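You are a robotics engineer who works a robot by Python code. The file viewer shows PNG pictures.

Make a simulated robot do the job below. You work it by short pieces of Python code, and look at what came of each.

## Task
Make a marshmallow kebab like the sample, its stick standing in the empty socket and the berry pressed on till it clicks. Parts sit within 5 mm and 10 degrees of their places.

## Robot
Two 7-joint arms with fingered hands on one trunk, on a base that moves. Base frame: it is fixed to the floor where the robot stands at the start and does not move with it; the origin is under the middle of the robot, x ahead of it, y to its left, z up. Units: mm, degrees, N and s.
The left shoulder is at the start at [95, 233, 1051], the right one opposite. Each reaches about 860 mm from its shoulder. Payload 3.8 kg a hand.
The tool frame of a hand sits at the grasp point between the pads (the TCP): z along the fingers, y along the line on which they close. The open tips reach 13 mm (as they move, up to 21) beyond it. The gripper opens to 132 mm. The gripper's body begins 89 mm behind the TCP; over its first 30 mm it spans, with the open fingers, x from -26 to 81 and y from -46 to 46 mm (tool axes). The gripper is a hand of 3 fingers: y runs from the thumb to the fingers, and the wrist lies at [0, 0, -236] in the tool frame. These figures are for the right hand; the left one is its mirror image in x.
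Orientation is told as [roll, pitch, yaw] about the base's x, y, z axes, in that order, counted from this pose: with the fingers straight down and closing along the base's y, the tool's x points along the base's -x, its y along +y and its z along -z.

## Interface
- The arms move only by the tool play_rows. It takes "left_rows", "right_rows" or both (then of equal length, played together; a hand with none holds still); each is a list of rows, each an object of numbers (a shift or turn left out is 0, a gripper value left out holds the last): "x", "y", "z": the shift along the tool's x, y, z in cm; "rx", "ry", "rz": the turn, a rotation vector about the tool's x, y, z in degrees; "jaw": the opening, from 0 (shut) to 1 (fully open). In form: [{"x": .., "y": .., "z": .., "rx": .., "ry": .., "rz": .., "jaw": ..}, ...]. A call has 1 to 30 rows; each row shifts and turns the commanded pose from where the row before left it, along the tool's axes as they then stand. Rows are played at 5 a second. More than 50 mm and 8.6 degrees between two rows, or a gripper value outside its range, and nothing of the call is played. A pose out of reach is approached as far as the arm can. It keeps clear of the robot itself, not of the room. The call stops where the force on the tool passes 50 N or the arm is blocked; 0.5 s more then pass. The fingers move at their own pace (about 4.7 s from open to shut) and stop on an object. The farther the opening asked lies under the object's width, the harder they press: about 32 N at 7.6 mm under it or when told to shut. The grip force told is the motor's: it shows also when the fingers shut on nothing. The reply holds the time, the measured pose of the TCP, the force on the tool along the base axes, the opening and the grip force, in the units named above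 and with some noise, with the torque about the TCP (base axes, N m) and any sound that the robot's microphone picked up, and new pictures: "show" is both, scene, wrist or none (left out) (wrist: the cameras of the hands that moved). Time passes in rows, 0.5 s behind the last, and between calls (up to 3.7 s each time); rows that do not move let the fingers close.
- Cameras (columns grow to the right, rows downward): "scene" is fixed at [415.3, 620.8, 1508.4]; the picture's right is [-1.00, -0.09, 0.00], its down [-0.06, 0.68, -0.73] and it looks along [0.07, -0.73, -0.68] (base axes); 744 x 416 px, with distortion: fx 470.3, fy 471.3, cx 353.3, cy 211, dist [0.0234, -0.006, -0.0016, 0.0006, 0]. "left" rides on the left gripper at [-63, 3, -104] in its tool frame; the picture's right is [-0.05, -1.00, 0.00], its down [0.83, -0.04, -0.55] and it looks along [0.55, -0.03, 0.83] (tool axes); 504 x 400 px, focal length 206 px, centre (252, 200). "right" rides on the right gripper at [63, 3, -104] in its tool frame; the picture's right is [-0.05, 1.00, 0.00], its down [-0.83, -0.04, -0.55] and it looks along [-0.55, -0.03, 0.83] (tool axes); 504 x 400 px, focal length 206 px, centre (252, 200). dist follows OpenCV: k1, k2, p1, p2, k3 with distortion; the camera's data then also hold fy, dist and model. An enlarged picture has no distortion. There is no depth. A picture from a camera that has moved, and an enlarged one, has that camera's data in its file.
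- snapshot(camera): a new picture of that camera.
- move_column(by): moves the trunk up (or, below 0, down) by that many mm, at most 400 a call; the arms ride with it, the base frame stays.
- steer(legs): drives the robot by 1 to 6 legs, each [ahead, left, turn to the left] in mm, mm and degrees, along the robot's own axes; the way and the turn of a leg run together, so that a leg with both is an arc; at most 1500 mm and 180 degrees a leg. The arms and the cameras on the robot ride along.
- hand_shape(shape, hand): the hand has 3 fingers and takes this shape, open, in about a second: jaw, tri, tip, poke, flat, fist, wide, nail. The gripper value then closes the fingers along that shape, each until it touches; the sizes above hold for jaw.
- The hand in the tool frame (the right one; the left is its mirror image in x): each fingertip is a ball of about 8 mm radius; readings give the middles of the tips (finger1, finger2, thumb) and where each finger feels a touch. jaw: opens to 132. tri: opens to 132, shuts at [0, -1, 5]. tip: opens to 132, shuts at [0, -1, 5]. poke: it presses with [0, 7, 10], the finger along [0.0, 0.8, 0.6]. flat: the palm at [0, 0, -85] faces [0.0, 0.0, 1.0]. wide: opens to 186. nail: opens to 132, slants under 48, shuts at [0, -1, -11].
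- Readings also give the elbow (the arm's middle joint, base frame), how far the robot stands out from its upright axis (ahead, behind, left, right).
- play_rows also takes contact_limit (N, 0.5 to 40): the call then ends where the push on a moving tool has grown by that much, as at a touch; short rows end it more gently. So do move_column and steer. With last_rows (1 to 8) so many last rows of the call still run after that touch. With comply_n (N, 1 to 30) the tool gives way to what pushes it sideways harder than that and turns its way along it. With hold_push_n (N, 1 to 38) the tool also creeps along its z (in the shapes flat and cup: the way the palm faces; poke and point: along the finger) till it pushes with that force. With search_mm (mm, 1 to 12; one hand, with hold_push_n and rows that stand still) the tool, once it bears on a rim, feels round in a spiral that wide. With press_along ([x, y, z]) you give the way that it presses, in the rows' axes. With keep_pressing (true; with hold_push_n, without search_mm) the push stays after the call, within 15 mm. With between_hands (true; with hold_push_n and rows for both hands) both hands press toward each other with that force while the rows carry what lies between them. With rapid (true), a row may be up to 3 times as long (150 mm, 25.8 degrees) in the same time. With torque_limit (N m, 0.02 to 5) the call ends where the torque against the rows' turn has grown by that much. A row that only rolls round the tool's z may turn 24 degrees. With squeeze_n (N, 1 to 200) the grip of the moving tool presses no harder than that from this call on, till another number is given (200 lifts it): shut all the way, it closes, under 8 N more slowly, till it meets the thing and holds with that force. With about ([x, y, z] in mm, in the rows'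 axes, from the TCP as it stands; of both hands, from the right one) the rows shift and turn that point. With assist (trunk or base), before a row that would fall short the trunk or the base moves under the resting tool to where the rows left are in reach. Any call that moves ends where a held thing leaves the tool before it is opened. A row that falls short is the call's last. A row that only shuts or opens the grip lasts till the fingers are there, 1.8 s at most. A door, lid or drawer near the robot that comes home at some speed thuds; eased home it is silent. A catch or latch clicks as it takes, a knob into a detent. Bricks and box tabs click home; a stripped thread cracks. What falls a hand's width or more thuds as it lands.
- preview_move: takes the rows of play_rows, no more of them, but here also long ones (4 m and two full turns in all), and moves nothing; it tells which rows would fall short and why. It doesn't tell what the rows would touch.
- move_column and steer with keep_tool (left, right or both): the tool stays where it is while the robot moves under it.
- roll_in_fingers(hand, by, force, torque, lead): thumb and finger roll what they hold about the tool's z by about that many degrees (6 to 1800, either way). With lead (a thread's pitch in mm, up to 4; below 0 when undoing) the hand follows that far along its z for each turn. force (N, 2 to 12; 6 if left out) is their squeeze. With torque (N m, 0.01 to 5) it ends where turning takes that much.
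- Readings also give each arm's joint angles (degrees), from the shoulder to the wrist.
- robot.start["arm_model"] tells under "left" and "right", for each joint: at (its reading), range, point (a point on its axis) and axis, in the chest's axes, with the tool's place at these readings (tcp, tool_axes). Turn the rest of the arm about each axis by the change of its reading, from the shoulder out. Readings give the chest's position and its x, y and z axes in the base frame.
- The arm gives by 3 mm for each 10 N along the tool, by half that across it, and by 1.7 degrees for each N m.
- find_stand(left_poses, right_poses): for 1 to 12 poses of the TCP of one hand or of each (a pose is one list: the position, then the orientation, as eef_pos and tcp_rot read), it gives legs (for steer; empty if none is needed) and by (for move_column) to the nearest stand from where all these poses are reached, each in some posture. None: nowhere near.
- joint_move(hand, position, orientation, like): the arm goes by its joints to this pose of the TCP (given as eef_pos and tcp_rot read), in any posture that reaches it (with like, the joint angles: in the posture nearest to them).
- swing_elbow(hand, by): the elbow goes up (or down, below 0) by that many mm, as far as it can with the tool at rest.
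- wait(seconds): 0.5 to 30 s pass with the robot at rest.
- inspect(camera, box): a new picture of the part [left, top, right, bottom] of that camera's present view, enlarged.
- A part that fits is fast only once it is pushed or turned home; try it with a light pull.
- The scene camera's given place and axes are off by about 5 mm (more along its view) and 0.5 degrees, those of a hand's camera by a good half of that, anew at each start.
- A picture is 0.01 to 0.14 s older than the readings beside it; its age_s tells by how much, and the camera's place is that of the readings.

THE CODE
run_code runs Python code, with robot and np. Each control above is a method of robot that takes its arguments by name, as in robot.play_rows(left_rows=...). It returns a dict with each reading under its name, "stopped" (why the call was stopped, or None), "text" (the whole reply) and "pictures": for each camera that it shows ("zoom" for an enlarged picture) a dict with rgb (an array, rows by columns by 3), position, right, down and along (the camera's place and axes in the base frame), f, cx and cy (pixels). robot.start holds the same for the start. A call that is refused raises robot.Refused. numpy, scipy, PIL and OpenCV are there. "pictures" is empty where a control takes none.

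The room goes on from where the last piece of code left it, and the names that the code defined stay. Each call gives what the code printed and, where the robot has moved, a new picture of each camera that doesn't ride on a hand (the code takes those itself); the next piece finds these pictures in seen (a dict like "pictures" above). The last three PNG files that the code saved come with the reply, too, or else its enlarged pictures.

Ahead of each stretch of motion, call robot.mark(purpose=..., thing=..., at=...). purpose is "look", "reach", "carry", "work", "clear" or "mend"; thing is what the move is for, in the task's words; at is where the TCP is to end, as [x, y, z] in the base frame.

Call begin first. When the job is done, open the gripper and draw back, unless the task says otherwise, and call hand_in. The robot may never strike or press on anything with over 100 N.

Request:
begin()

```text
The code runs in /workdir/runs/start0.
clock: 0.0
left_eef_pos: [358.8, 103.1, 1017.0]
left_tcp_rot: [-0.1, 0.0, 0.0]
left_ft_force: [0.5, -0.7, 1.1]
left_moment: [0.04, -0.03, 0.01]
left_gripper_width: 131.7
left_grasp_force: 0.1
left_shape: jaw
left_fingertips: [[-12.4, 73.5, 4.9], [12.6, 73.6, 4.7], [0.6, -75.4, 4.3]]
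left_joint angles: [133.3, 64.3, -59.1, 121.3, -57.6, 103.0, 3.8]
left_elbow: [349.7, 391.1, 1169.3]
right_eef_pos: [327.9, -175.1, 1145.8]
right_tcp_rot: [0.1, -0.2, -0.1]
right_ft_force: [-0.1, -0.2, 0.3]
right_moment: [0.01, -0.01, -0.01]
right_gripper_width: 132.2
right_grasp_force: 0.0
right_shape: jaw
right_fingertips: [[11.8, 74.0, 4.9], [-12.0, 74.3, 4.6], [-0.1, -75.3, 3.9]]
right_joint angles: [21.5, 146.7, 52.0, 100.7, -29.2, 101.4, 145.3]
right_elbow: [153.3, -401.7, 1295.4]
trunk travel left (down, up): [-341.0, 141.0]
robot x, y, heading: [-0.4, 1.2, -0.1]
stands out: [445.0, 280.0, 459.0, 479.0]
chest position: [49.2, 0.5, 1040.1]
chest axes: [[0.8677, 0.0, -0.497], [0.0, 1.0, 0.0], [0.497, 0.0, 0.8677]]
at 0 s; pictures: scene
```

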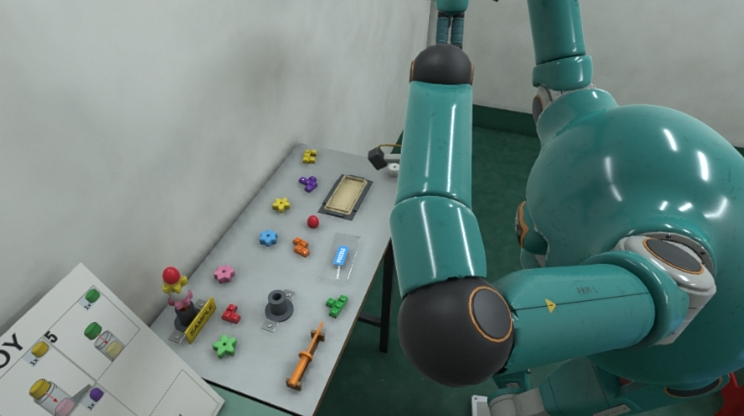

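```python
from PIL import Image
import cv2
print(robot.start.keys())
print(robot.start['arm_model'])
def save(p,name,scale=1):
    im=Image.fromarray(np.asarray(p['rgb']).astype(np.uint8))
    if scale!=1: im=im.resize((int(im.width*scale),int(im.height*scale)),Image.LANCZOS)
    im.save(name)
r=robot.inspect(camera='scene',box=[140,130,420,416]); z0=r['pictures']['zoom']; save(z0,'a.png'); print({k:v for k,v in z0.items() if k!='rgb'}, z0['rgb'].shape)
r=robot.snapshot(camera='left'); L0=r['pictures']['left']; save(L0,'b.png',2)
r=robot.snapshot(camera='right'); R0=r['pictures']['right']; save(R0,'c.png',2)
print({k:v for k,v in L0.items() if k!='rgb'})
print(r['text'])
```

```text
dict_keys(['stopped', 'text', 'clock', 'left_eef_pos', 'left_tcp_rot', 'left_ft_force', 'left_moment', 'left_gripper_width', 'left_grasp_force', 'left_shape', 'left_fingertips', 'left_joint angles', 'left_elbow', 'right_eef_pos', 'right_tcp_rot', 'right_ft_force', 'right_moment', 'right_gripper_width', 'right_grasp_force', 'right_shape', 'right_fingertips', 'right_joint angles', 'right_elbow', 'trunk travel left (down, up)', 'robot x, y, heading', 'stands out', 'chest position', 'chest axes', 'pictures', 'arm_model'])
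{'left': {'at': [133.28, 64.33, -59.1, 121.34, -57.6, 103.03, 3.8], 'range': [[-66.0, 170.0], [-23.0, 147.0], [-147.0, 147.0], [2.0, 144.0], [-164.0, 164.0], [-115.0, 115.0], [-172.0, 172.0]], 'point': [[20.0, 173.9, 0.0], [34.9, 232.7, 32.8], [82.7, 287.2, 96.9], [197.6, 390.6, 264.0], [195.8, 300.0, 305.6], [162.0, 103.3, 339.0], [189.4, 103.2, 291.3]], 'axis': [[0.0, -0.9553, -0.2955], [-0.6856, -0.2151, 0.6954], [-0.4951, -0.5625, -0.6621], [0.8624, -0.2253, -0.4534], [0.1671, 0.972, -0.1652], [0.8656, -0.0644, 0.4966], [-0.4975, 0.0011, 0.8674]], 'slides': [False, False, False, False, False, False, False], 'tcp': [279.6, 103.0, 134.0], 'tool_axes': [[-0.8674, -0.0018, -0.4975], [-0.0011, 1.0, -0.0019], [0.4975, -0.0011, -0.8674]]}, 'right': {'at': [21.53, 146.67, 52.05, 100.7, -29.17, 101.42, 145.29], 'range': [[-66.0, 170.0], [-23.0, 147.0], [-147.0, 147.0], [2.0, 144.0], [-164.0, 164.0], [-115.0, 115.0], [-172.0, 172.0]], 'point': [[20.0, -173.9, 0.0], [27.5, -242.5, 1.4], [4.9, -296.9, 78.1], [-37.4, -402.8, 275.1], [-5.6, -338.5, 344.4], [72.5, -175.6, 435.5], [99.9, -175.6, 387.8]], 'axis': [[0.0, -0.9553, 0.2955], [-0.9302, -0.1085, -0.3507], [-0.2334, -0.5625, 0.7931], [-0.9077, 0.4185, 0.0297], [0.3859, 0.805, 0.4505], [-0.7124, 0.5703, -0.4089], [0.4981, 0.0005, -0.8671]], 'slides': [False, False, False, False, False, False, False], 'tcp': [190.3, -175.5, 230.6], 'tool_axes': [[-0.8671, 0.0011, -0.4981], [0.0007, 1.0, 0.0009], [0.4981, 0.0005, -0.8671]]}}
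{'position': array([ 415.3,  620.8, 1508.4]), 'right': array([-0.9955, -0.0945,  0.    ]), 'down': array([-0.0642,  0.6757, -0.7344]), 'along': array([ 0.0694, -0.7311, -0.6788]), 'f': 688.7, 'cx': 478.7, 'cy': 117.9, 'age_s': 0.054} (417, 744, 3)
{'position': array([ 419.2,  106.5, 1121.5]), 'right': array([ 5.380e-02, -9.986e-01,  8.000e-04]), 'down': array([-0.8312, -0.0443,  0.5542]), 'along': array([-0.5534, -0.0305, -0.8323]), 'f': 205.7, 'cx': 252.0, 'cy': 200.0, 'age_s': 0.033}
taken
at 0 s; pictures: a.png, b.png, c.png
```

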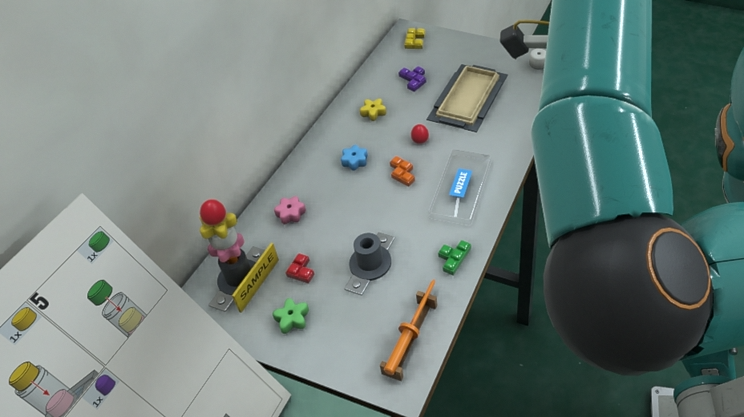

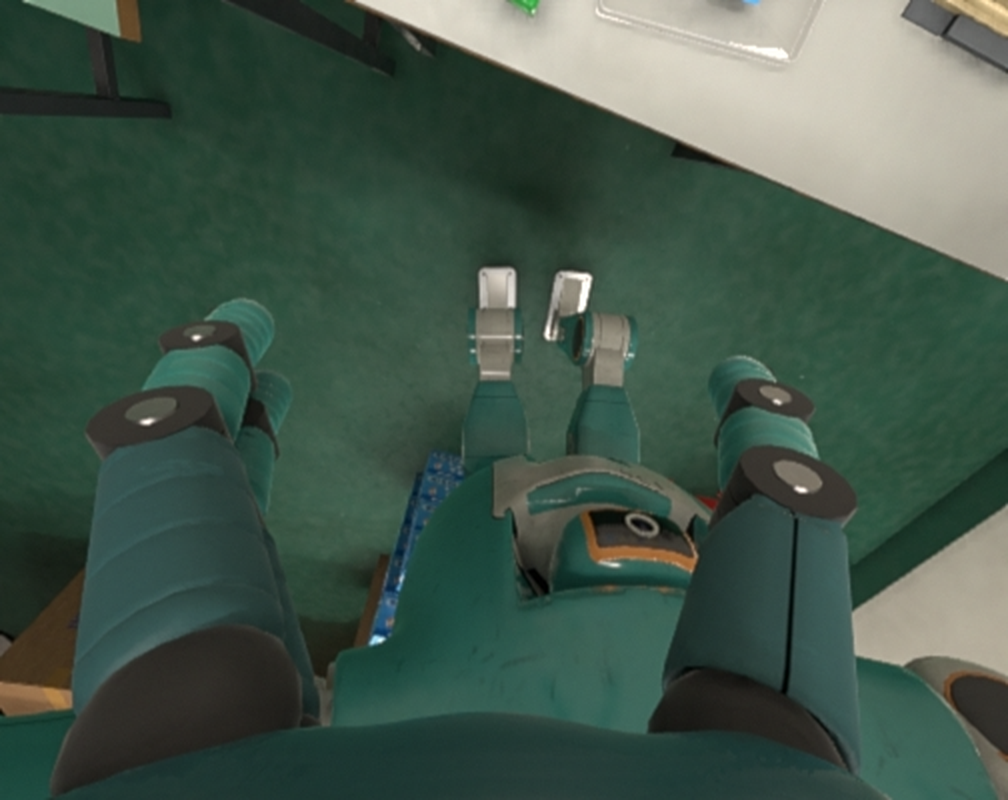

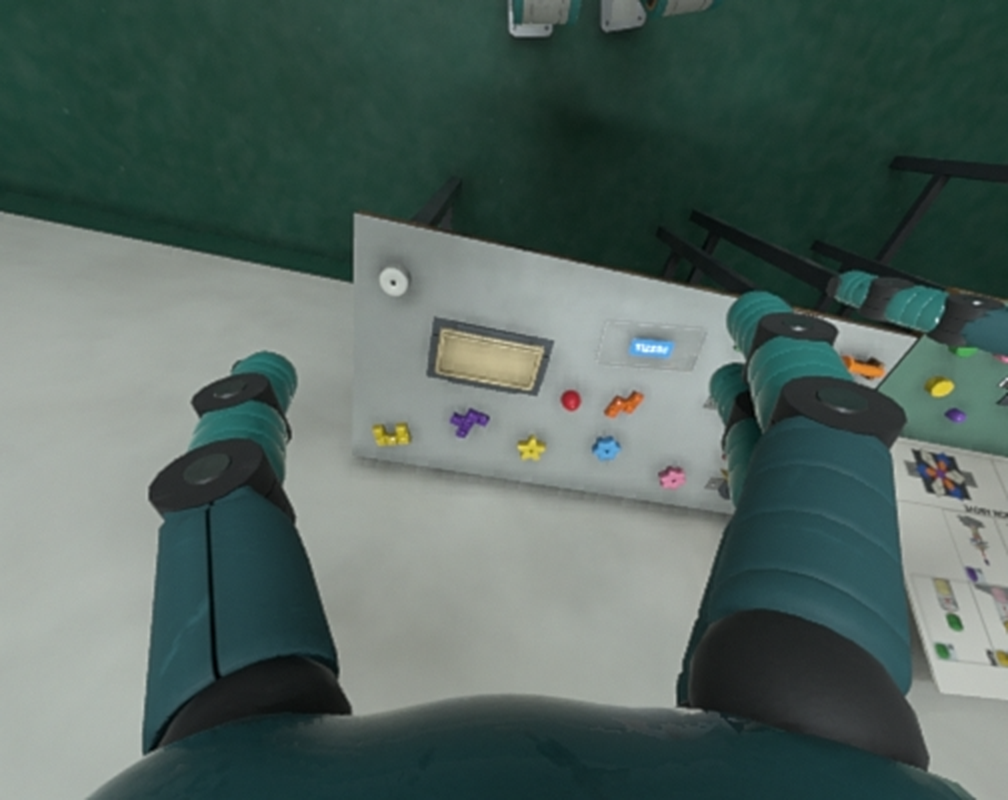

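```python
def zoom(cam,box,name=None):
    r=robot.inspect(camera=cam,box=box); z=r['pictures']['zoom']
    if name: save(z,name)
    return z
zs=zoom('scene',[130,258,240,348],'a.png')
zk=zoom('scene',[260,315,360,400],'b.png')
zo=zoom('scene',[240,275,320,335],'c.png')
print(zs['rgb'].shape)
```

```text
(417, 744, 3)
at 0 s; pictures: a.png, b.png, c.png
```

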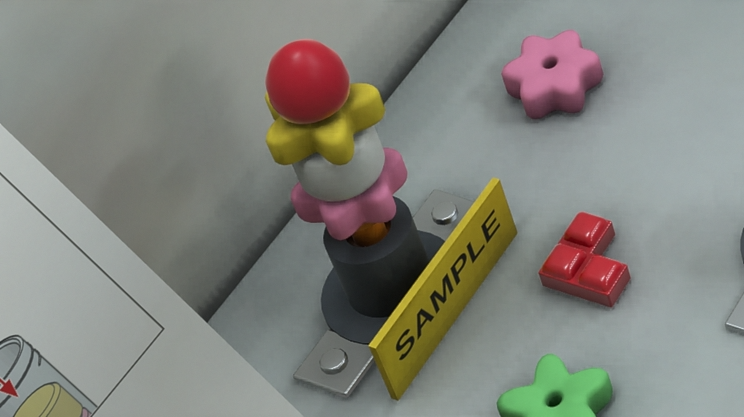

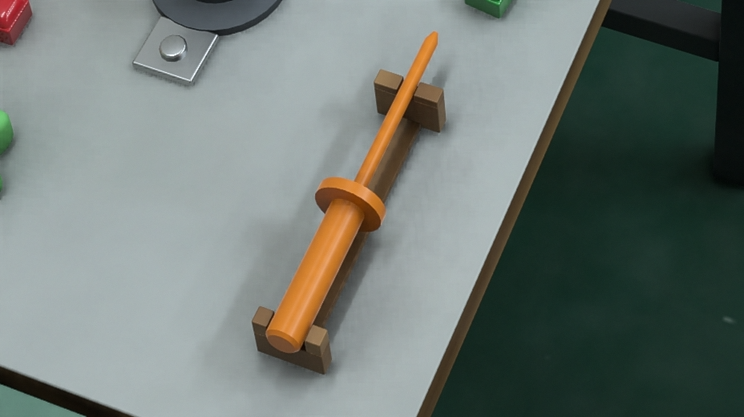

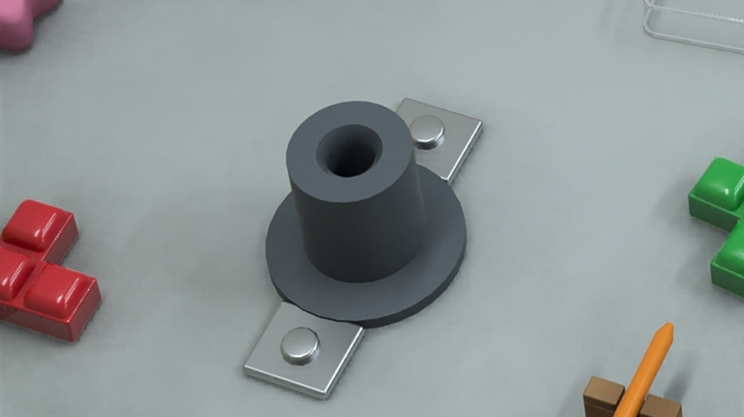

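```python
za=zoom('scene',[250,185,340,255],'a.png')
zr=zoom('right',[170,100,300,240],'b.png')
zr2=zoom('right',[250,160,380,260],'c.png')
print({k:v for k,v in zr.items() if k!='rgb'})
print({k:v for k,v in R0.items() if k!='rgb'})
```

```text
{'position': array([ 265.7, -171.4, 1250.6]), 'right': array([5.380e-02, 9.986e-01, 1.000e-04]), 'down': array([ 0.8292, -0.0447,  0.5572]), 'along': array([ 0.5564, -0.0298, -0.8304]), 'f': 587.7, 'cx': 300.6, 'cy': 285.7, 'age_s': 0.042}
{'position': array([ 265.7, -171.4, 1250.6]), 'right': array([5.380e-02, 9.986e-01, 1.000e-04]), 'down': array([ 0.8292, -0.0447,  0.5572]), 'along': array([ 0.5564, -0.0298, -0.8304]), 'f': 205.7, 'cx': 252.0, 'cy': 200.0, 'age_s': 0.042}
at 0 s; pictures: a.png, b.png, c.png
```

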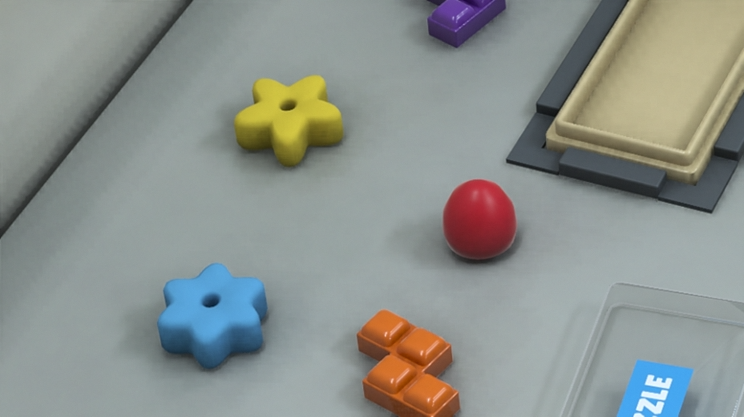

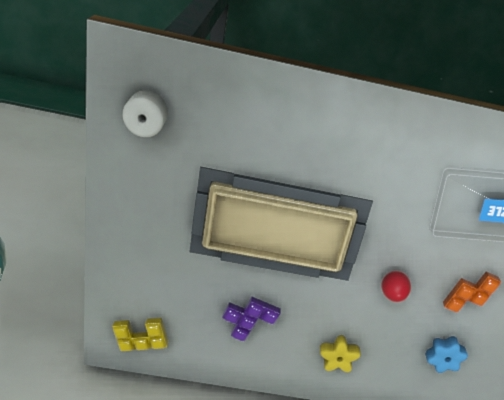

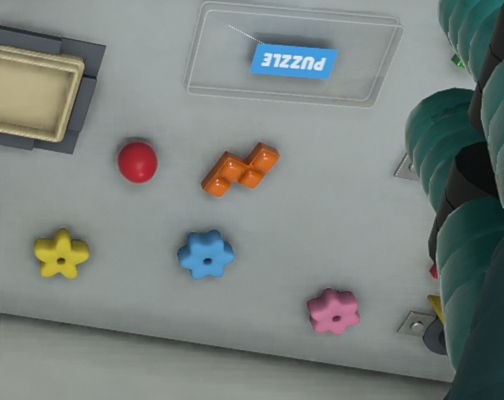

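```python
zs2=zoom('scene',[150,262,210,322],'a.png')
zb=zoom('scene',[298,210,328,234],'b.png')
zw=zoom('scene',[365,145,415,185],'c.png')
print({k:v for k,v in zs2.items() if k!='rgb'})
print({k:v for k,v in zb.items() if k!='rgb'})
```

```text
{'position': array([ 415.3,  620.8, 1508.4]), 'right': array([-0.9955, -0.0945,  0.    ]), 'down': array([-0.0642,  0.6757, -0.7344]), 'along': array([ 0.0694, -0.7311, -0.6788]), 'f': 3282.3, 'cx': 1578.0, 'cy': -355.2, 'age_s': 0.054}
{'position': array([ 415.3,  620.8, 1508.4]), 'right': array([-0.9955, -0.0945,  0.    ]), 'down': array([-0.0642,  0.6757, -0.7344]), 'along': array([ 0.0694, -0.7311, -0.6788]), 'f': 7221.2, 'cx': 990.8, 'cy': 39.7, 'age_s': 0.054}
at 0 s; pictures: a.png, b.png, c.png
```

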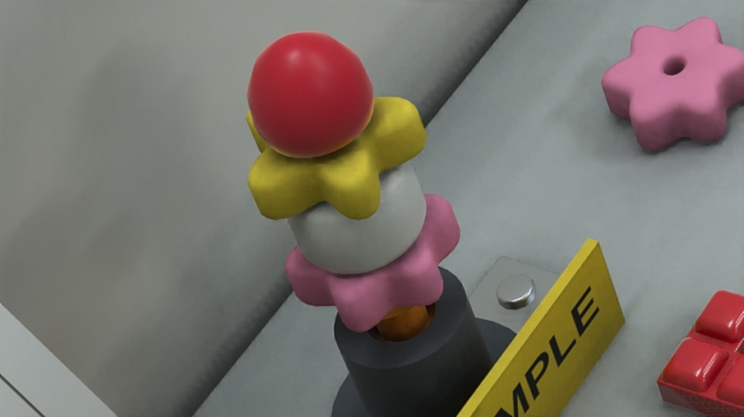

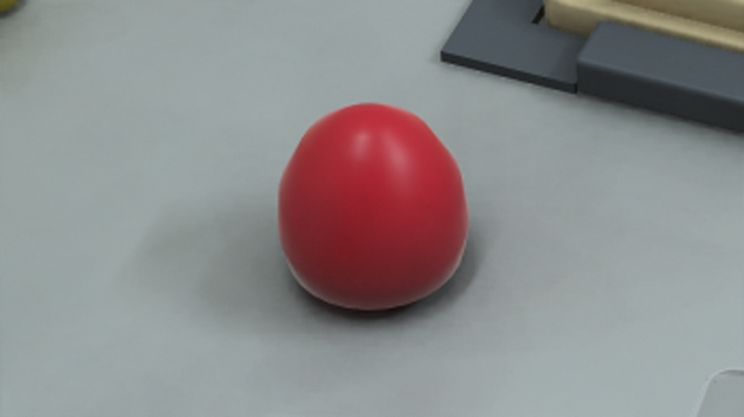

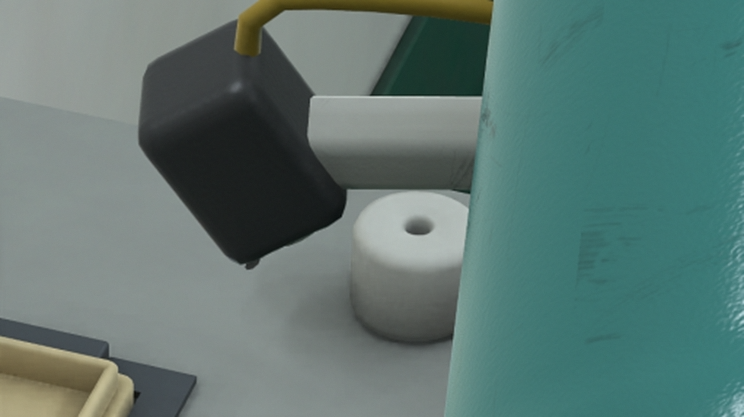

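```python
def ray(p,u,v):
    d=np.array(p['along'])+np.array(p['right'])*(u-p['cx'])/p['f']+np.array(p['down'])*(v-p['cy'])/p['f']
    return np.array(p['position'],float), d/np.linalg.norm(d)
def tri(*rays):
    A=np.zeros((3,3));b=np.zeros(3)
    for o,d in rays:
        M=np.eye(3)-np.outer(d,d);A+=M;b+=M@o
    x=np.linalg.solve(A,b)
    return x,[float(np.linalg.norm((np.eye(3)-np.outer(d,d))@(x-o))) for o,d in rays]
def atz(p,u,v,z):
    o,d=ray(p,u,v); return o+d*(z-o[2])/d[2]
def proj(p,X):
    q=np.array(X,float)-p['position']; a=q@p['along']
    return np.array([p['cx']+p['f']*(q@p['right'])/a,p['cy']+p['f']*(q@p['down'])/a])
np.set_printoptions(precision=1,suppress=True)
print('yellow',tri(ray(za,289,105),ray(zr2,61,261)))
print('blue',tri(ray(za,211,300),ray(zr2,207.5,261)))
print('pink',tri(ray(zs2,674,65),ray(zr2,336.5,319)))
print('white',tri(ray(zw,418,225),ray(zr,142,118)))
print('berry',tri(ray(zb,373,210),ray(zr2,137.5,162)))
print('tray corner',tri(ray(za,507,161),ray(zr,349,280)))
print('tray corner2',tri(ray(za,711,211),ray(zr,373,201)))
print('table corner',tri(ray(z0,398,19),ray(zr,86,365)))
print('sample screw',tri(ray(zs2,516,288),ray(zr2,417,324)))
```

```text
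yellow (array([ 653.5, -152.4,  803.4]), [1.925956876397561, 1.925956876397537])
blue (array([658. , -45.7, 805.8]), [1.2271758827984967, 1.2271758827985508])
pink (array([721.1,  58.3, 807.1]), [1.4728933921307799, 1.4728933921307066])
white (array([ 401.9, -299.2,  809.7]), [0.1843421715132814, 0.18434217151319626])
berry (array([571.8, -99.2, 800.2]), [0.902388563177151, 0.9023885631769661])
tray corner (array([ 568.8, -142. ,  790.6]), [0.9786266370555393, 0.9786266370557515])
tray corner2 (array([ 489.2, -121.1,  791.2]), [0.253393929486798, 0.2533939294867661])
table corner (array([ 664.9, -417.9,  782. ]), [2.628624403922736, 2.628624403922814])
sample screw (array([743.4, 128.9, 796.1]), [0.04281036584090562, 0.04281036584086831])
at 0 s; pictures: none, as the robot has not moved
```

```python
ZT=789
for n,(p,u,v) in dict(front1=(zk,600,0),front2=(zk,417,414),side1=(zk,0,367),side2=(zk,130,414),cornerNR=(zr,87,19),cornerFR=(zr,86,365),front3=(zr,500,112),back1=(zs,205,322),back2=(zs,455,0)).items():
    print(n,atz(p,u,v,ZT))
print('socket flange centre', atz(zo,366,239,ZT+5),'L,R',atz(zo,266,242,ZT+5),atz(zo,466,232,ZT+5))
print('screws',atz(zo,299,342,ZT+6),atz(zo,427,128,ZT+6))
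for z in [825,830,835,840,845]:
    print(z,'top',atz(zo,350,151,z),np.linalg.norm(atz(zo,287,154,z)-atz(zo,413,148,z)),np.linalg.norm(atz(zo,317,152,z)-atz(zo,383,149,z)))
print('stand feet',atz(zk,326,375,ZT),atz(zk,258,350,ZT),atz(zk,441,133,ZT),atz(zk,377,112,ZT))
for z in [805,810,815,820]:
    print(z,'stand top',atz(zk,323,347,z),atz(zk,252,320,z),atz(zk,438,101,z),atz(zk,374,81,z))
    print(z,'stick',atz(zk,283,340,z),atz(zk,351,204,z),atz(zk,435,32,z))
zk1=zoom('scene',[280,345,325,395],'a.png')
zk2=zoom('scene',[295,315,335,365],'b.png')
zo2=zoom('scene',[258,285,300,325],'c.png')
```

```text
front1 [457.2 122.4 789. ]
front2 [501.2 284.4 789. ]
side1 [638.  281.7 789. ]
side2 [592.4 293.1 789. ]
cornerNR [ 334.1 -330.1  789. ]
cornerFR [ 662.1 -416.2  789. ]
front3 [418.6 -21.9 789. ]
back1 [820.6 183.1 789. ]
back2 [779.1  14.7 789. ]
socket flange centre [598.1 127.  794. ] L,R [624.  130.4 794. ] [572.4 122.3 794. ]
screws [608.2 160.4 795. ] [589.   90.7 795. ]
825 top [599.9 122.1 825. ] 32.21195490940323 16.87802499475751
830 top [598.6 125.7 830. ] 31.976280670967498 16.75453929827845
835 top [597.2 129.4 835. ] 31.740606432531653 16.631053601799394
840 top [595.9 133.  840. ] 31.50493219409579 16.507567905320435
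845 top [594.5 136.7 845. ] 31.269257955660056 16.384082208841246
stand feet [532.4 274.3 789. ] [555.9 268.  789. ] [507.8 183.  789. ] [531.5 176.8 789. ]
805 stand top [532.4 272.9 805. ] [556.7 266.1 805. ] [508.5 180.4 805. ] [531.9 174.5 805. ]
805 stick [545.5 271.8 805. ] [531.9 222.3 805. ] [513.5 152.5 805. ]
810 stand top [531.5 275.4 810. ] [555.7 268.6 810. ] [507.8 183.5 810. ] [531.1 177.7 810. ]
810 stick [544.6 274.3 810. ] [531.1 225.1 810. ] [512.8 155.9 810. ]
815 stand top [530.7 277.9 815. ] [554.7 271.1 815. ] [507.2 186.6 815. ] [530.3 180.9 815. ]
815 stick [543.7 276.8 815. ] [530.3 228.  815. ] [512.2 159.2 815. ]
820 stand top [529.9 280.4 820. ] [553.7 273.6 820. ] [506.5 189.8 820. ] [529.5 184.  820. ]
820 stick [542.7 279.3 820. ] [529.5 230.8 820. ] [511.5 162.5 820. ]
at 0 s; pictures: a.png, b.png, c.png
```

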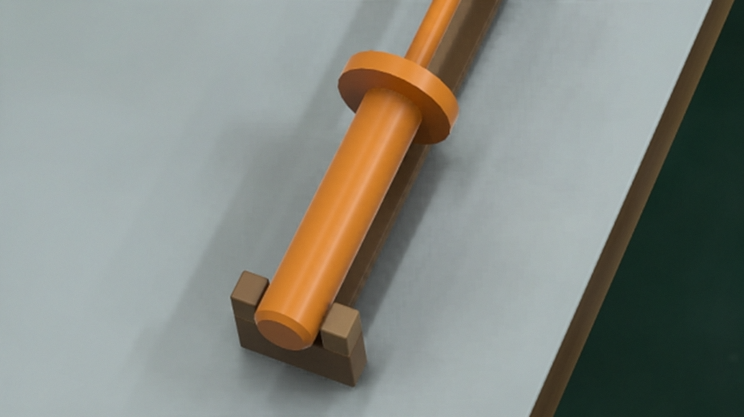

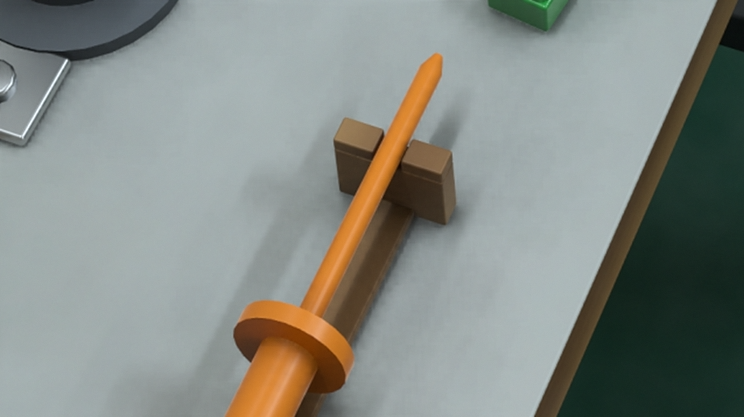

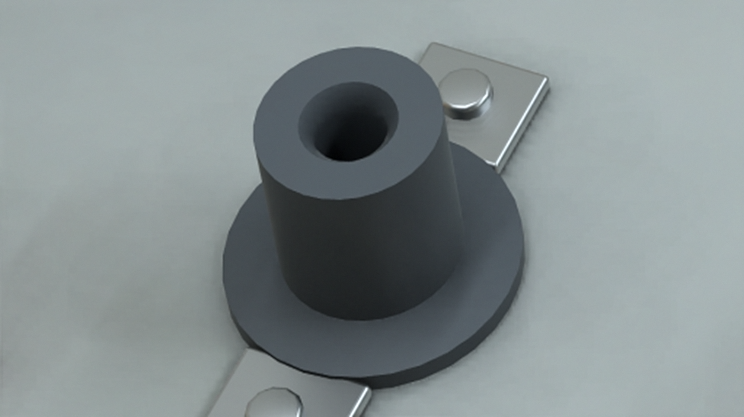

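```python
from scipy.spatial.transform import Rotation as Rot, Slerp
RD=np.diag([-1.,1,-1])
def rpy2R(rpy): return Rot.from_euler('xyz',rpy,degrees=True).as_matrix()@RD
def R2rpy(R): return Rot.from_matrix(R@RD).as_euler('xyz',degrees=True)
def Rdown(yaw): return rpy2R([0,0,yaw])
def Rside(az):  # left hand, tool x down, fingers along azimuth az
    z=np.array([np.cos(np.radians(az)),np.sin(np.radians(az)),0]);x=np.array([0,0,-1.]);return np.column_stack([x,np.cross(z,x),z])
def P(p,R): return [float(a) for a in list(p)+list(R2rpy(R))]
import warnings; warnings.filterwarnings('ignore')
LP=[P([527,205,812],Rdown(-105)),P([527,205,900],Rdown(-105)),P([598,127,915],Rside(-60)),P([598,127,870],Rside(-60))]
RP=[P([721,58,803],Rdown(-15)),P([721,58,900],Rdown(-15)),P([598,127,950],Rdown(-15)),P([598,127,860],Rdown(-15)),P([402,-299,805],Rdown(-15)),P([653,-152,803],Rdown(-15)),P([572,-99,805],Rdown(-15))]
print(LP)
print(robot.find_stand(left_poses=LP)['text'])
print(robot.find_stand(right_poses=RP)['text'])
print(robot.find_stand(left_poses=LP,right_poses=RP)['text'])
zh=zoom('right',[400,115,504,195],'a.png')
zh2=zoom('scene',[400,0,500,70],'b.png')
```

```text
[[527.0, 205.0, 812.0, 0.0, 0.0, -104.99999999999999], [527.0, 205.0, 900.0, 0.0, 0.0, -104.99999999999999], [598.0, 127.0, 915.0, -59.999999999999986, -90.0, 0.0], [598.0, 127.0, 870.0, -59.999999999999986, -90.0, 0.0]]
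legs: []
by: 0.0
legs: [[150.0, 150.0, 0.0], [0.0, 0.0, 15.0]]
by: 0.0
legs: [[150.0, 150.0, 0.0], [0.0, 0.0, 15.0]]
by: 0.0
at 0 s; pictures: scene, a.png, b.png
```

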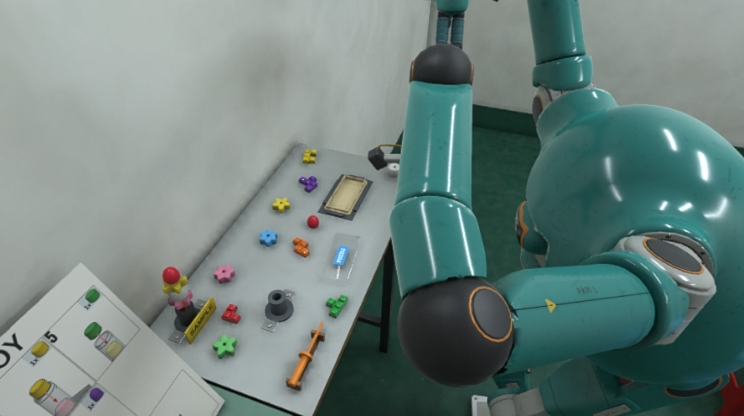

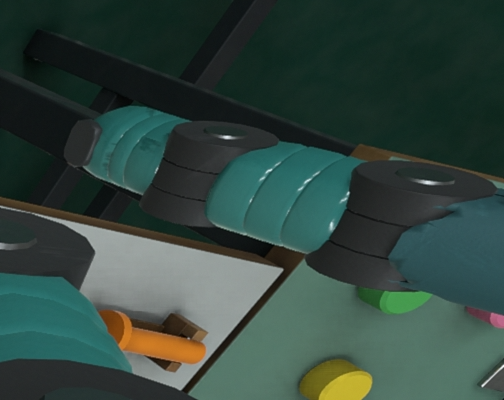

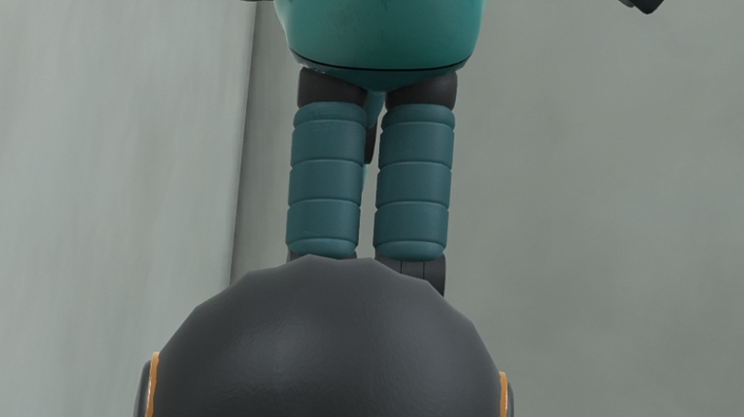

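```python
from scipy.optimize import least_squares
AM=robot.start['arm_model']
def fk(hand,q,chest):
    m=AM[hand];R=np.eye(3);t=np.zeros(3);pts=[]
    for i in range(7):
        p=np.array(m['point'][i]);a=np.array(m['axis'][i]);a=a/np.linalg.norm(a)
        pts.append(R@p+t)
        Ri=Rot.from_rotvec(a*np.radians(q[i]-m['at'][i])).as_matrix()
        t=t+R@(p-Ri@p);R=R@Ri
    tcp=R@np.array(m['tcp'])+t;Rt=R@np.array(m['tool_axes']).T
    cp,cR=chest
    return cp+cR@tcp,cR@Rt,np.array([cp+cR@p for p in pts])
def chest_of(r): return np.array(r['chest position']),np.array(r['chest axes']).T
C0=chest_of(robot.start)
for h in ['left','right']:
    a=fk(h,AM[h]['at'],C0);print(a[0],R2rpy(a[1]),a[2][[1,3,5]])
def chest_at(x,y,h):
    Rz=Rot.from_euler('z',h,degrees=True).as_matrix();return np.array([x,y,0])+Rz@C0[0],Rz@C0[1]
def ik(hand,p,R,q0,chest,w=0.02):
    rg=np.array(AM[hand]['range'])
    def res(q):
        t,Rt,_=fk(hand,q,chest)
        return np.r_[t-p,5*np.degrees(Rot.from_matrix(Rt@R.T).as_rotvec()),w*(q-q0)]
    s=least_squares(res,np.clip(q0,rg[:,0]+3.1,rg[:,1]-3.1),bounds=(rg[:,0]+3,rg[:,1]-3),max_nfev=60)
    return s.x,np.linalg.norm(s.fun[:6])
for b in [(150,50,0),(180,80,0),(170,60,5),(200,60,-5)]:
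    ch=chest_at(*b);print(b)
    sh=fk('right',AM['right']['at'],ch)[2][1]
    for p in [[721,58,803],[598,127,950],[402,-299,805],[653,-152,803]]:
        q,e=ik('right',np.array(p),Rdown(0),np.array(AM['right']['at']),ch)
        print('  ',p,round(np.linalg.norm(np.array(p)+[0,0,236]-sh)),q,round(e,1),fk('right',q,ch)[2][3])
```

```text
[ 358.4  103.5 1017.4] [-0.1 -0.   0.1] [[  95.8  233.2 1051.2]
 [ 351.9  391.1 1171. ]
 [ 358.3  103.8 1253.7]]
[ 328.9 -175.  1145.6] [ 0.  -0.1 -0.1] [[  73.8 -242.  1027.6]
 [ 153.5 -402.3 1297.4]
 [ 328.6 -175.1 1382. ]]
(150, 50, 0)
   [721, 58, 803] 557 [-58.5 144.   90.  110.1 -83.6  57.7 155.7] 176.4 [ 455.7 -385.7 1110.6]
   [598, 127, 950] 517 [-35.4 144.   90.  119.4 -64.6  64.6 167.5] 173.3 [ 436.4 -368.7 1184.9]
   [402, -299, 805] 208 [-63.   95.7  81.5 141.  -83.4  73.3 135. ] 30.2 [ 218.  -502.5 1129. ]
   [653, -152, 803] 431 [-61.2 144.   89.9 101.5 -81.7  76.  145.9] 11.4 [ 455.9 -388.1 1101.5]
(180, 80, 0)
   [721, 58, 803] 517 [-58.4 144.   90.  111.4 -83.4  60.9 156.8] 143.7 [ 485.7 -355.6 1110.8]
   [598, 127, 950] 477 [-33.7 144.   89.8 121.1 -62.7  67.6 169. ] 143.6 [ 463.8 -337.7 1190. ]
   [402, -299, 805] 202 [-63.   85.2  78.6 141.  -82.8  73.6 124. ] 36.0 [ 188.8 -469.3 1128.4]
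   [653, -152, 803] 400 [-33.7 144.   54.3 107.5 -68.4  61.  142.1] 0.0 [ 468.3 -344.9 1174. ]
(170, 60, 5)
   [721, 58, 803] 512 [-58.9 144.   90.  108.9 -83.   62.8 159.1] 127.8 [ 512.6 -347.7 1109.2]
   [598, 127, 950] 477 [-33.6 144.   88.2 117.9 -61.8  69.  169. ] 134.1 [ 489.4 -331.5 1189.6]
   [402, -299, 805] 186 [-63.   81.6  77.4 141.  -81.3  74.  124.7] 49.3 [ 205.9 -484.6 1127.4]
   [653, -152, 803] 389 [-24.1 144.   41.3 110.5 -63.9  55.5 143.1] 0.0 [ 480.  -338.2 1197. ]
(200, 60, -5)
   [721, 58, 803] 529 [-57.3 144.   90.  116.8 -84.2  56.8 157.6] 182.5 [ 466.4 -399.7 1114.4]
   [598, 127, 950] 493 [-31.7 144.   90.  125.4 -61.8  62.2 168.5] 180.3 [ 443.2 -379.5 1195.8]
   [402, -299, 805] 187 [-63.   95.3  81.1 141.  -81.5  73.7 129. ] 46.6 [ 217.4 -496.2 1128.9]
   [653, -152, 803] 402 [-60.2 144.   89.9 109.5 -82.8  75.1 149.1] 15.4 [ 466.6 -402.2 1104.9]
at 0 s; pictures: none, as the robot has not moved
```

```python
import time
def rodr(a,t):
    K=np.array([[0,-a[2],a[1]],[a[2],0,-a[0]],[-a[1],a[0],0]]);return np.eye(3)+np.sin(t)*K+(1-np.cos(t))*K@K
PM={h:(np.array(AM[h]['point']),np.array([np.array(a)/np.linalg.norm(a) for a in AM[h]['axis']]),np.array(AM[h]['at']),np.array(AM[h]['tcp']),Rot.from_matrix(np.array(AM[h]['tool_axes']).T).as_matrix(),np.array(AM[h]['range'])) for h in AM}
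def fkj(hand,q,chest):
    Pn,Ax,at,tc,Rt,rg=PM[hand];cp,cR=chest;R=cR.copy();t=cp.copy();pts=[];axs=[]
    for i in range(7):
        pts.append(R@Pn[i]+t);axs.append(R@Ax[i]);Ri=rodr(Ax[i],np.radians(q[i]-at[i]));t=t+R@(Pn[i]-Ri@Pn[i]);R=R@Ri
    tcp=R@tc+t;pts=np.array(pts);axs=np.array(axs)
    J=np.vstack([np.cross(axs,tcp-pts).T*np.pi/180,axs.T*5])
    return tcp,R@Rt,pts,J
def ik2(hand,p,R,q0,chest,mid=0.0,it=60):
    rg=PM[hand][5];q=np.array(q0,float);c=rg.mean(1);hw=(rg[:,1]-rg[:,0])/2
    for k in range(it):
        t,Rt,pts,J=fkj(hand,q,chest)
        e=np.r_[p-t,5*np.degrees(Rot.from_matrix(R@Rt.T).as_rotvec())]
        free=np.ones(7,bool)
        for _ in range(3):
            Jf=J*free;Ji=Jf.T@np.linalg.inv(Jf@Jf.T+0.05*np.eye(6))
            dq=Ji@e
            if mid and k<it-8:
                x=(q-c)/hw;dq+=(np.eye(7)-Ji@Jf)@(-mid*x**5*free)
            bad=((q+dq>rg[:,1])&(q>=rg[:,1]-1e-6))|((q+dq<rg[:,0])&(q<=rg[:,0]+1e-6))
            if not (bad&free).any():break
            free&=~bad
        dq*=min(1,15/(np.abs(dq).max()+1e-9));q=np.clip(q+dq,rg[:,0],rg[:,1])
        if not mid and np.linalg.norm(e)<0.05:break
    return q,np.linalg.norm(e),pts
def margin(hand,q):
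    rg=PM[hand][5];return min((q-rg[:,0]).min(),(rg[:,1]-q).min())
rng=np.random.default_rng(0)
def sols(hand,p,R,chest,n=25):
    rg=PM[hand][5];out=[]
    for i in range(n):
        q,e,pts=ik2(hand,np.array(p,float),R,rng.uniform(rg[:,0],rg[:,1]),chest,mid=15,it=80)
        if e<1 and all(np.abs(q-o[0]).max()>25 for o in out): out.append((q,margin(hand,q),pts[3]))
    return sorted(out,key=lambda o:-o[1])
t0=time.time()
for b in [(170,100,0),(150,150,15)]:
    ch=chest_at(*b);print(b)
    for p in [[721,58,803],[598,127,950],[402,-299,805],[653,-152,803]]:
        print(' ',p)
        for o in sols('right',p,Rdown(0),ch): print('     ',o[0],round(o[1]),o[2])
print(time.time()-t0)
```

```text
(170, 100, 0)
  [721, 58, 803]
      [119.   44.2 -83.   86.2  95.5 -83.3 -22.3] 32 [ 581.3 -204.6 1071.1]
      [128.6  44.2 -97.6  86.2 -74.9  73.7 155.9] 16 [ 577.3 -193.1 1115.2]
  [598, 127, 950]
      [136.1  41.9 -75.9 100.5 110.5 -92.4  -0.6] 23 [ 567.1 -169.6 1163.6]
      [ 154.9   42.4 -100.7  100.5  -54.6   75.1  170.2] 2 [ 524.6 -156.6 1246.3]
  [402, -299, 805]
  [653, -152, 803]
      [106.5  81.4 -76.5 114.1  94.3 -81.7 -32.7] 30 [ 468.8 -384.2 1079.7]
      [111.8  81.9 -83.3 114.2 -84.4  78.9 147.1] 25 [ 469.1 -381.6 1093.5]
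      [-37.7 141.3  58.2 104.9 110.  -63.8 -41. ] 6 [ 453.7 -338.6 1161.6]
      [-32.4 143.2  51.2 105.1 -66.6  60.5 137.5] 4 [ 454.  -328.8 1175.8]
      [138.1 -21.8 117.3 113.9  88.8  84.   27. ] 1 [ 492.2   98.3 1069.9]
(150, 150, 15)
  [721, 58, 803]
      [109.7  74.4 -78.9 103.3  94.9 -82.3 -21.4] 33 [ 585.9 -206.3 1076.4]
      [115.8  74.8 -87.3 103.3 -82.5  78.4 158.2] 14 [ 585.2 -202.6 1095.2]
      [135.5 -20.  114.7 103.1  88.8  85.5  50.3] 3 [ 473.9  224.9 1062.3]
      [-46.3 147.   68.   92.7 -70.1  68.3 150.3] 0 [ 557.9 -171.7 1139.8]
      [ 112.3  -23.    82.5  103.3  -76.9 -106.5 -127.6] 0 [475.6 210.3 961.6]
  [598, 127, 950]
      [131.5  71.  -75.4 118.2 112.6 -93.3   2.5] 22 [ 583.4 -170.4 1157.8]
      [-29.1 147.   80.3 108.7 -59.9  84.1 172. ] 0 [ 531.2 -164.1 1202.2]
      [ 111.8   63.7  -49.   117.6  -74.   109.  -172. ] 0 [ 608.6 -153.  1081.8]
      [ 162.9   68.9 -115.7  118.   -56.4   73.7  172. ] 0 [ 533.2 -157.  1254. ]
      [-29.  147.   80.2 108.7 120.2 -84.   -8. ] 0 [ 531.1 -164.1 1202.4]
  [402, -299, 805]
      [133.2  49.  107.8 140.   86.5  69.2 -53. ] 4 [ 606.8 -107.8 1145.6]
      [127.9  47.5 107.9 140.1 -92.4 -74.5 126.7] 4 [ 614.5 -103.8 1119.5]
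      [-46.1  46.3  72.1 140.2 -91.3  93.7 105.3] 4 [ 107.7 -348.7 1022.6]
      [-45.7  46.2  72.1 140.2  88.6 -94.2 -74.7] 4 [ 107.8 -348.6 1020.2]
  [653, -152, 803]
      [ -8.8 108.8  29.3 114.  -79.2  74.  135.8] 30 [ 431.6 -337.9 1116. ]
      [ -4.3 108.5  25.2 114.3 100.7 -74.3 -44.1] 30 [ 431.5 -338.6 1114.2]
      [ 33.9 114.1 -16.8 116.8 104.4 -68.7 -45.2] 27 [ 434.  -328.8 1140.5]
      [128.2   2.4 110.2 119.4  89.3  85.1  10.6] 25 [ 569.1  133.9 1064.6]
      [ 89.1 111.7 -70.6 119.4 -80.   72.  135.8] 25 [ 433.8 -335.9 1126.3]
      [ 126.6    1.8  108.6  119.4  -89.8  -86.9 -169.4] 3 [ 569.1  134.6 1055.3]
7.142187833786011
at 0 s; pictures: none, as the robot has not moved
```

```python
qR=np.array([120,60,-90,100,-75,75,110.]);qL=np.array(AM['left']['at'])
res=[]
for bx in [90,120,150,180]:
  for by in [60,100,140,180]:
    for bh in [-15,-5,5]:
        ch=chest_at(bx,by,bh);ms=[]
        for p in [[721,58,803],[721,58,930],[598,127,960],[598,127,860],[402,-299,805],[402,-299,900],[653,-152,803]]:
            q,e,_=ik2('right',np.array(p,float),Rdown(45),qR,ch,mid=15,it=40);ms.append(margin('right',q) if e<1 else -e)
        for p,R in [([527,205,812],Rdown(-105)),([598,127,915],Rside(-60)),([598,127,866],Rside(-60))]:
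            q,e,_=ik2('left',np.array(p,float),R,qL,ch,mid=15,it=50);ms.append(margin('left',q) if e<1 else -e)
        res.append((min(ms),bx,by,bh,np.array(ms)))
res.sort(key=lambda r:-r[0])
for r_ in res[:10]:print(r_)
U=np.array([np.cos(np.radians(-15)),np.sin(np.radians(-15)),0]);V=np.array([-U[1],U[0],0])
def uv(p):return np.array([p@U,p@V,p[2]])
for n,p in dict(end=atz(zk1,281,333,807),collar_back=atz(zk1,396,106,807),tip=atz(zk2,439,55,807),post_near_top=atz(zk2,443,173,808),post_far_top=atz(zk2,452,150,808),post_foot=atz(zk2,446,225,789),post_l=atz(zk2,334,141,808),p1=atz(zk1,350,339,808),p1far=atz(zk1,359,312,808),p1foot=atz(zk1,355,388,789),ctop1=atz(zk2,294,331,819),ctop2=atz(zk2,302,308,819)).items():print(n,p,uv(p))
print(tri(ray(zk1,281,333),ray(zh,203,353)))
```

```text
(np.float64(14.733093966326948), 90, 180, -5, array([32.9, 22.5, 24.5, 32.7, 18.1, 19.7, 34.5, 27.7, 14.7, 19.4]))
(np.float64(12.33269602245673), 90, 140, -5, array([32.5, 22. , 24.6, 32.8, 12.3, 15.4, 34.7, 23.2, 13.2, 17.9]))
(np.float64(9.356118274282807), 120, 180, -5, array([34.1, 24. , 25.3, 33.5, 13.7, 13.6, 35. , 21.9,  9.4, 14.3]))
(np.float64(7.605845649131652), 120, 140, -5, array([33.9, 23.9, 25.6, 33.7,  7.6, 10.9, 35.1, 17.3,  7.8, 12.7]))
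(np.float64(7.3275172704980776), 90, 100, -5, array([31.7, 21. , 24.4, 32.6,  7.3, 10.5, 34.8, 19.7, 12.8, 17.4]))
(np.float64(6.986340317217525), 90, 180, -15, array([29.5, 12.1, 23.8, 31.9, 23.9, 25.4, 33.7, 17.8,  7. , 12.1]))
(np.float64(4.254397829935925), 150, 180, -5, array([35. , 24.9, 26.1, 34.3,  9.6,  7.7, 35.5, 16.6,  4.3,  9.5]))
(np.float64(3.3382220460379983), 90, 140, 5, array([34.2, 23.5, 24.6, 33.1,  8.4,  3.3, 35.6, 33.4, 21.3, 25.7]))
(np.float64(3.2065701087129526), 90, 60, -5, array([30.5, 18.9, 23.7, 32. ,  3.2,  6.5, 35. , 17.1, 13.5, 18.4]))
(np.float64(2.651432602053603), 90, 100, 5, array([33.9, 23.5, 25.1, 33.3,  2.7,  6.1, 35.4, 29.7, 20.4, 24.6]))
end [545.5 273.8 807. ] [456.  405.6 807. ]
collar_back [532.  225.4 807. ] [455.5 355.4 807. ]
tip [512.9 153.9 807. ] [455.6 281.5 807. ]
post_near_top [508.  182.5 808. ] [443.4 307.8 808. ]
post_far_top [506.9 177.  808. ] [443.8 302.2 808. ]
post_foot [508.1 182.8 789. ] [443.5 308.1 789. ]
post_l [531.3 177.2 808. ] [467.3 308.7 808. ]
p1 [532.2 274.2 808. ] [443.1 402.6 808. ]
p1far [531.5 268.8 808. ] [443.8 397.2 808. ]
p1foot [532.7 274.4 789. ] [443.5 402.9 789. ]
ctop1 [530.3 226.9 819. ] [453.5 356.5 819. ]
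ctop2 [529.6 221.9 819. ] [454.2 351.4 819. ]
(array([543.4, 278.1, 815.3]), [0.5036557023030501, 0.5036557023032275])
at 0 s; pictures: none, as the robot has not moved
```

```python
for n,(u,v) in dict(foot_nb=(168,108),foot2=(392,68),lfoot=(497,268),rfoot=(572,272),blue=(440,455),blue2=(372,640),brown=(385,558),brown2=(80,572),brown3=(0,660)).items():
    print(n,atz(L0,u/2,v/2,0),atz(L0,u/2,v/2,300))
for b in [(85,165,0),(70,165,0),(85,165,-3),(70,150,-3)]:
    ch=chest_at(*b);ms=[]
    for p in [[721,58,803],[721,58,930],[598,127,960],[598,127,860],[402,-299,805],[402,-299,900],[653,-152,803]]:
        q,e,_=ik2('right',np.array(p,float),Rdown(45),qR,ch,mid=15,it=40);ms.append(margin('right',q) if e<1 else -e)
    print(b,np.array(ms))
    for p,R in [([527,205,812],Rdown(-105)),([598,127,915],Rside(-60)),([598,127,866],Rside(-60)),([598,127,915],Rside(-45)),([598,127,915],Rside(-75)),([598,127,866],Rside(-75)),([598,127,866],Rside(-90))]:
        q,e,pts=ik2('left',np.array(p,float),R,qL,ch,mid=15,it=50);print('   ',q,round(margin('left',q)),round(e,1),pts[3],pts[5])
zl=zoom('left',[0,200,252,400],'a.png')
zb_=zoom('scene',[0,240,320,416],'b.png')
```

```text
foot_nb [412.5 853.2   0. ] [414.3 653.5 300. ]
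foot2 [509.2 349.3   0. ] [485.1 284.4 300. ]
lfoot [ 99.9 107.3   0. ] [185.3 107.1 300. ]
rfoot [100.  -96.4   0. ] [185.4 -42.1 300. ]
blue [-575.9  282.4    0. ] [-309.7  235.3  300. ]
blue2 [-1905.4   688.      0. ] [-1283.6   532.5   300. ]
brown [-1188.2   543.3     0. ] [-758.2  426.4  300. ]
brown2 [-1364.2  1934.3     0. ] [-887.1 1445.3  300. ]
brown3 [-2238.4  2811.1     0. ] [-1527.5  2087.6   300. ]
(85, 165, 0) [33.5 23.  24.4 32.8 14.5 11.9 34.9]
    [ 122.4   50.2  -85.1  112.   -83.9   80.2 -107.2] 32 0.0 [ 486.1  497.4 1095.9] [ 527.   205.  1048.3]
    [  48.7   31.2  -20.2  124.9 -127.1   35.3  -99.3] 19 0.0 [310.9 526.7 763.7] [479.8 331.7 915. ]
    [  45.6   33.7  -25.3  120.4 -123.4   25.8 -106.2] 24 0.0 [294.  541.9 762.6] [479.8 331.6 866. ]
    [  38.8    3.1  -13.5  131.3 -152.6   50.9 -105.2] 11 0.0 [234.6 392.  711.7] [430.9 294.1 915. ]
    [  98.2   68.2  -85.2  115.7 -110.1  -19.   -82.2] 28 0.0 [ 424.3  612.9 1016.9] [536.8 355.3 915. ]
    [  94.9   64.7  -88.8  111.3 -112.8  -23.7  -84.3] 33 0.0 [428.8 603.6 992.9] [536.8 355.3 866. ]
    [ 112.8   58.9 -111.1   97.2 -130.8  -45.4  -59.3] 33 0.0 [ 463.6  558.6 1048.4] [598.  363.3 866. ]
(70, 165, 0) [32.8 22.2 24.  32.4 16.8 14.8 34.6]
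    [ 122.3   49.8  -85.2  108.8  -83.6   80.4 -110. ] 35 0.0 [ 471.9  495.3 1094.7] [ 527.   205.  1048.3]
    [  51.4   33.9  -22.   122.  -125.7   32.1  -98.4] 22 0.0 [310.6 535.6 776.4] [479.8 331.7 915. ]
    [  48.6   36.   -27.3  117.6 -121.7   23.  -105.5] 26 0.0 [295.2 548.3 774.3] [479.8 331.6 866. ]
    [  41.1    4.4  -12.7  128.7 -151.5   49.8 -104.6] 12 0.0 [233.9 396.9 714.9] [430.9 294.1 915. ]
    [ 101.8   67.3  -89.1  112.4 -112.3  -21.6  -78.1] 32 0.0 [ 416.6  605.2 1026.9] [536.8 355.3 915. ]
    [  98.    63.6  -92.   108.  -114.2  -26.   -80.8] 36 0.0 [ 421.5  595.6 1001.5] [536.8 355.3 866. ]
    [  57.2   21.9   -8.    92.1  -75.9   67.3 -153.7] 18 0.0 [336.6 471.4 768.9] [598.  363.3 866. ]
(85, 165, -3) [32.9 22.5 24.4 32.7 15.7 17.5 34.6]
    [ 121.3   54.3  -84.7  115.1  -84.3   80.3 -105.3] 29 0.0 [ 496.   498.7 1095.6] [ 527.   205.  1048.3]
    [  45.1   31.1  -16.1  127.4 -127.5   36.8  -99.8] 17 0.0 [311.1 521.8 757.4] [479.8 331.7 915. ]
    [  41.6   33.8  -21.1  122.8 -123.9   27.1 -106.7] 21 0.0 [293.1 538.3 757.2] [479.8 331.6 866. ]
    [  36.7    3.   -10.8  133.8 -152.7   51.8 -105.8] 10 0.0 [235.1 387.8 709.3] [430.9 294.1 915. ]
    [  92.9   72.2  -80.3  118.4 -109.3  -17.5  -84.2] 26 0.0 [ 427.7  616.7 1010.8] [536.8 355.3 915. ]
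    [  90.2   68.7  -84.7  114.  -112.1  -22.6  -86.3] 30 0.0 [432.7 607.3 988.7] [536.8 355.3 866. ]
    [ 110.8   63.7 -109.8  100.3 -131.1  -44.2  -60.6] 33 0.0 [ 470.   563.2 1047.9] [598.  363.3 866. ]
(70, 150, -3) [31.9 21.1 24.1 32.3 16.  19.  34.4]
    [ 120.5   56.5  -84.5  113.6  -84.2   80.6 -109.1] 30 0.0 [ 476.6  496.2 1094.1] [ 527.   205.  1048.3]
    [  46.8   38.   -17.6  125.1 -123.4   31.2  -98.6] 19 0.0 [309.1 536.7 779.8] [479.8 331.7 915. ]
    [  44.1   40.8  -23.6  120.6 -119.7   21.3 -105.4] 23 0.0 [295.3 551.4 781.6] [479.8 331.6 866. ]
    [  38.3    6.7   -8.3  132.2 -148.9   50.7 -104.9] 12 0.0 [234.3 391.7 711.8] [430.9 294.1 915. ]
    [  98.9   73.9  -87.9  115.5 -114.1  -22.8  -77.2] 28 0.0 [ 414.5  601.6 1032.4] [536.8 355.3 915. ]
    [  94.7   70.   -90.3  111.1 -115.8  -27.   -80.3] 33 0.0 [ 420.5  592.5 1006.1] [536.8 355.3 866. ]
    [ 111.4   64.1 -111.1   96.9 -133.2  -47.5  -57.4] 31 0.0 [ 454.1  549.4 1050.6] [598.  363.3 866. ]
at 0 s; pictures: a.png, b.png
```

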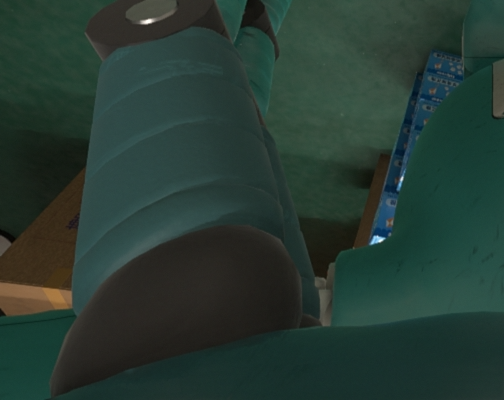

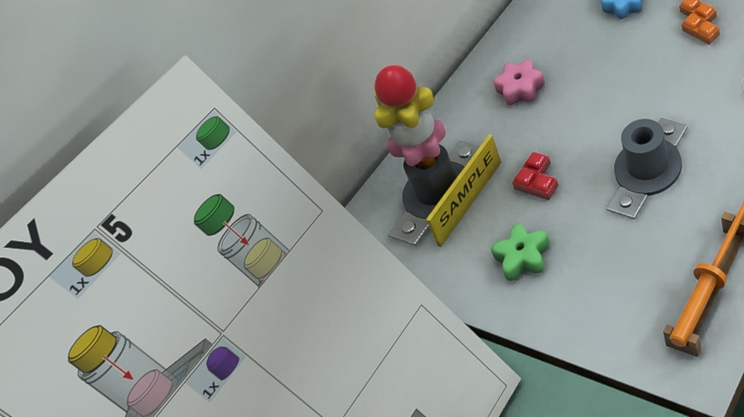

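```python
def zoom_at(cam,X,half,base,name=None):
    u,v=proj(base,X);W,H=(744,416) if cam=='scene' else (504,400)
    hw=half*W/H
    u=min(max(u,hw),W-hw);v=min(max(v,half),H-half)
    return zoom(cam,[int(round(u-hw)),int(round(v-half)),int(round(u+hw)),int(round(v+half))],name)
SC=dict(position=np.array([415.3,620.8,1508.4]),right=z0['right'],down=z0['down'],along=z0['along'],f=470.8,cx=353.3,cy=211.)
PT=dict(pink=np.array([721,58,806.]),yellow=np.array([653.5,-152,805.]),blue=np.array([658,-46,806.]),white=np.array([402,-299,811.]),berry=np.array([572,-99,803.]),green=atz(zb_,519,246,806),sock=np.array([598,127,831.]),tray=np.array([489,-121,791.]))
print(PT['green'])
S0={n:zoom_at('scene',X,20,SC) for n,X in PT.items()}
RA={n:zoom_at('right',PT[n],20,R0) for n in ['pink','yellow','blue','white','berry','tray']}
LA={n:zoom_at('left',PT[n],25,L0) for n in ['tray']}
def sheet(ps,name,cols=3,crop=None):
    ims=[np.asarray(p['rgb']) for p in ps]
    H=max(i.shape[0] for i in ims);W=max(i.shape[1] for i in ims);rows=-(-len(ims)//cols)
    o=np.zeros((rows*H,cols*W,3),np.uint8)
    for k,i in enumerate(ims):o[k//cols*H:k//cols*H+i.shape[0],k%cols*W:k%cols*W+i.shape[1]]=i
    Image.fromarray(o).save(name)
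sheet([S0[n] for n in ['pink','yellow','blue','green','white','tray']],'a.png',2)
sheet(list(RA.values()),'b.png',3)
save(LA['tray'],'c.png')
print('board top',tri(ray(zb_,186,55),ray(R0,470,346.5)),atz(zb_,520,381,789),atz(zb_,520,381,850))
print(uv(atz(R0,482,175,800)),uv(atz(R0,469,193,800)))
st0=robot.start
```

```text
[672.5 212.6 806. ]
board top (array([ 791.1,  264.2, 1060.7]), [0.7856475908182787, 0.7856475908183412]) [648.1 302.  789. ] [628.3 329.  850. ]
[409.2 499.6 800. ] [460.  508.9 800. ]
at 0 s; pictures: a.png, b.png, c.png
```

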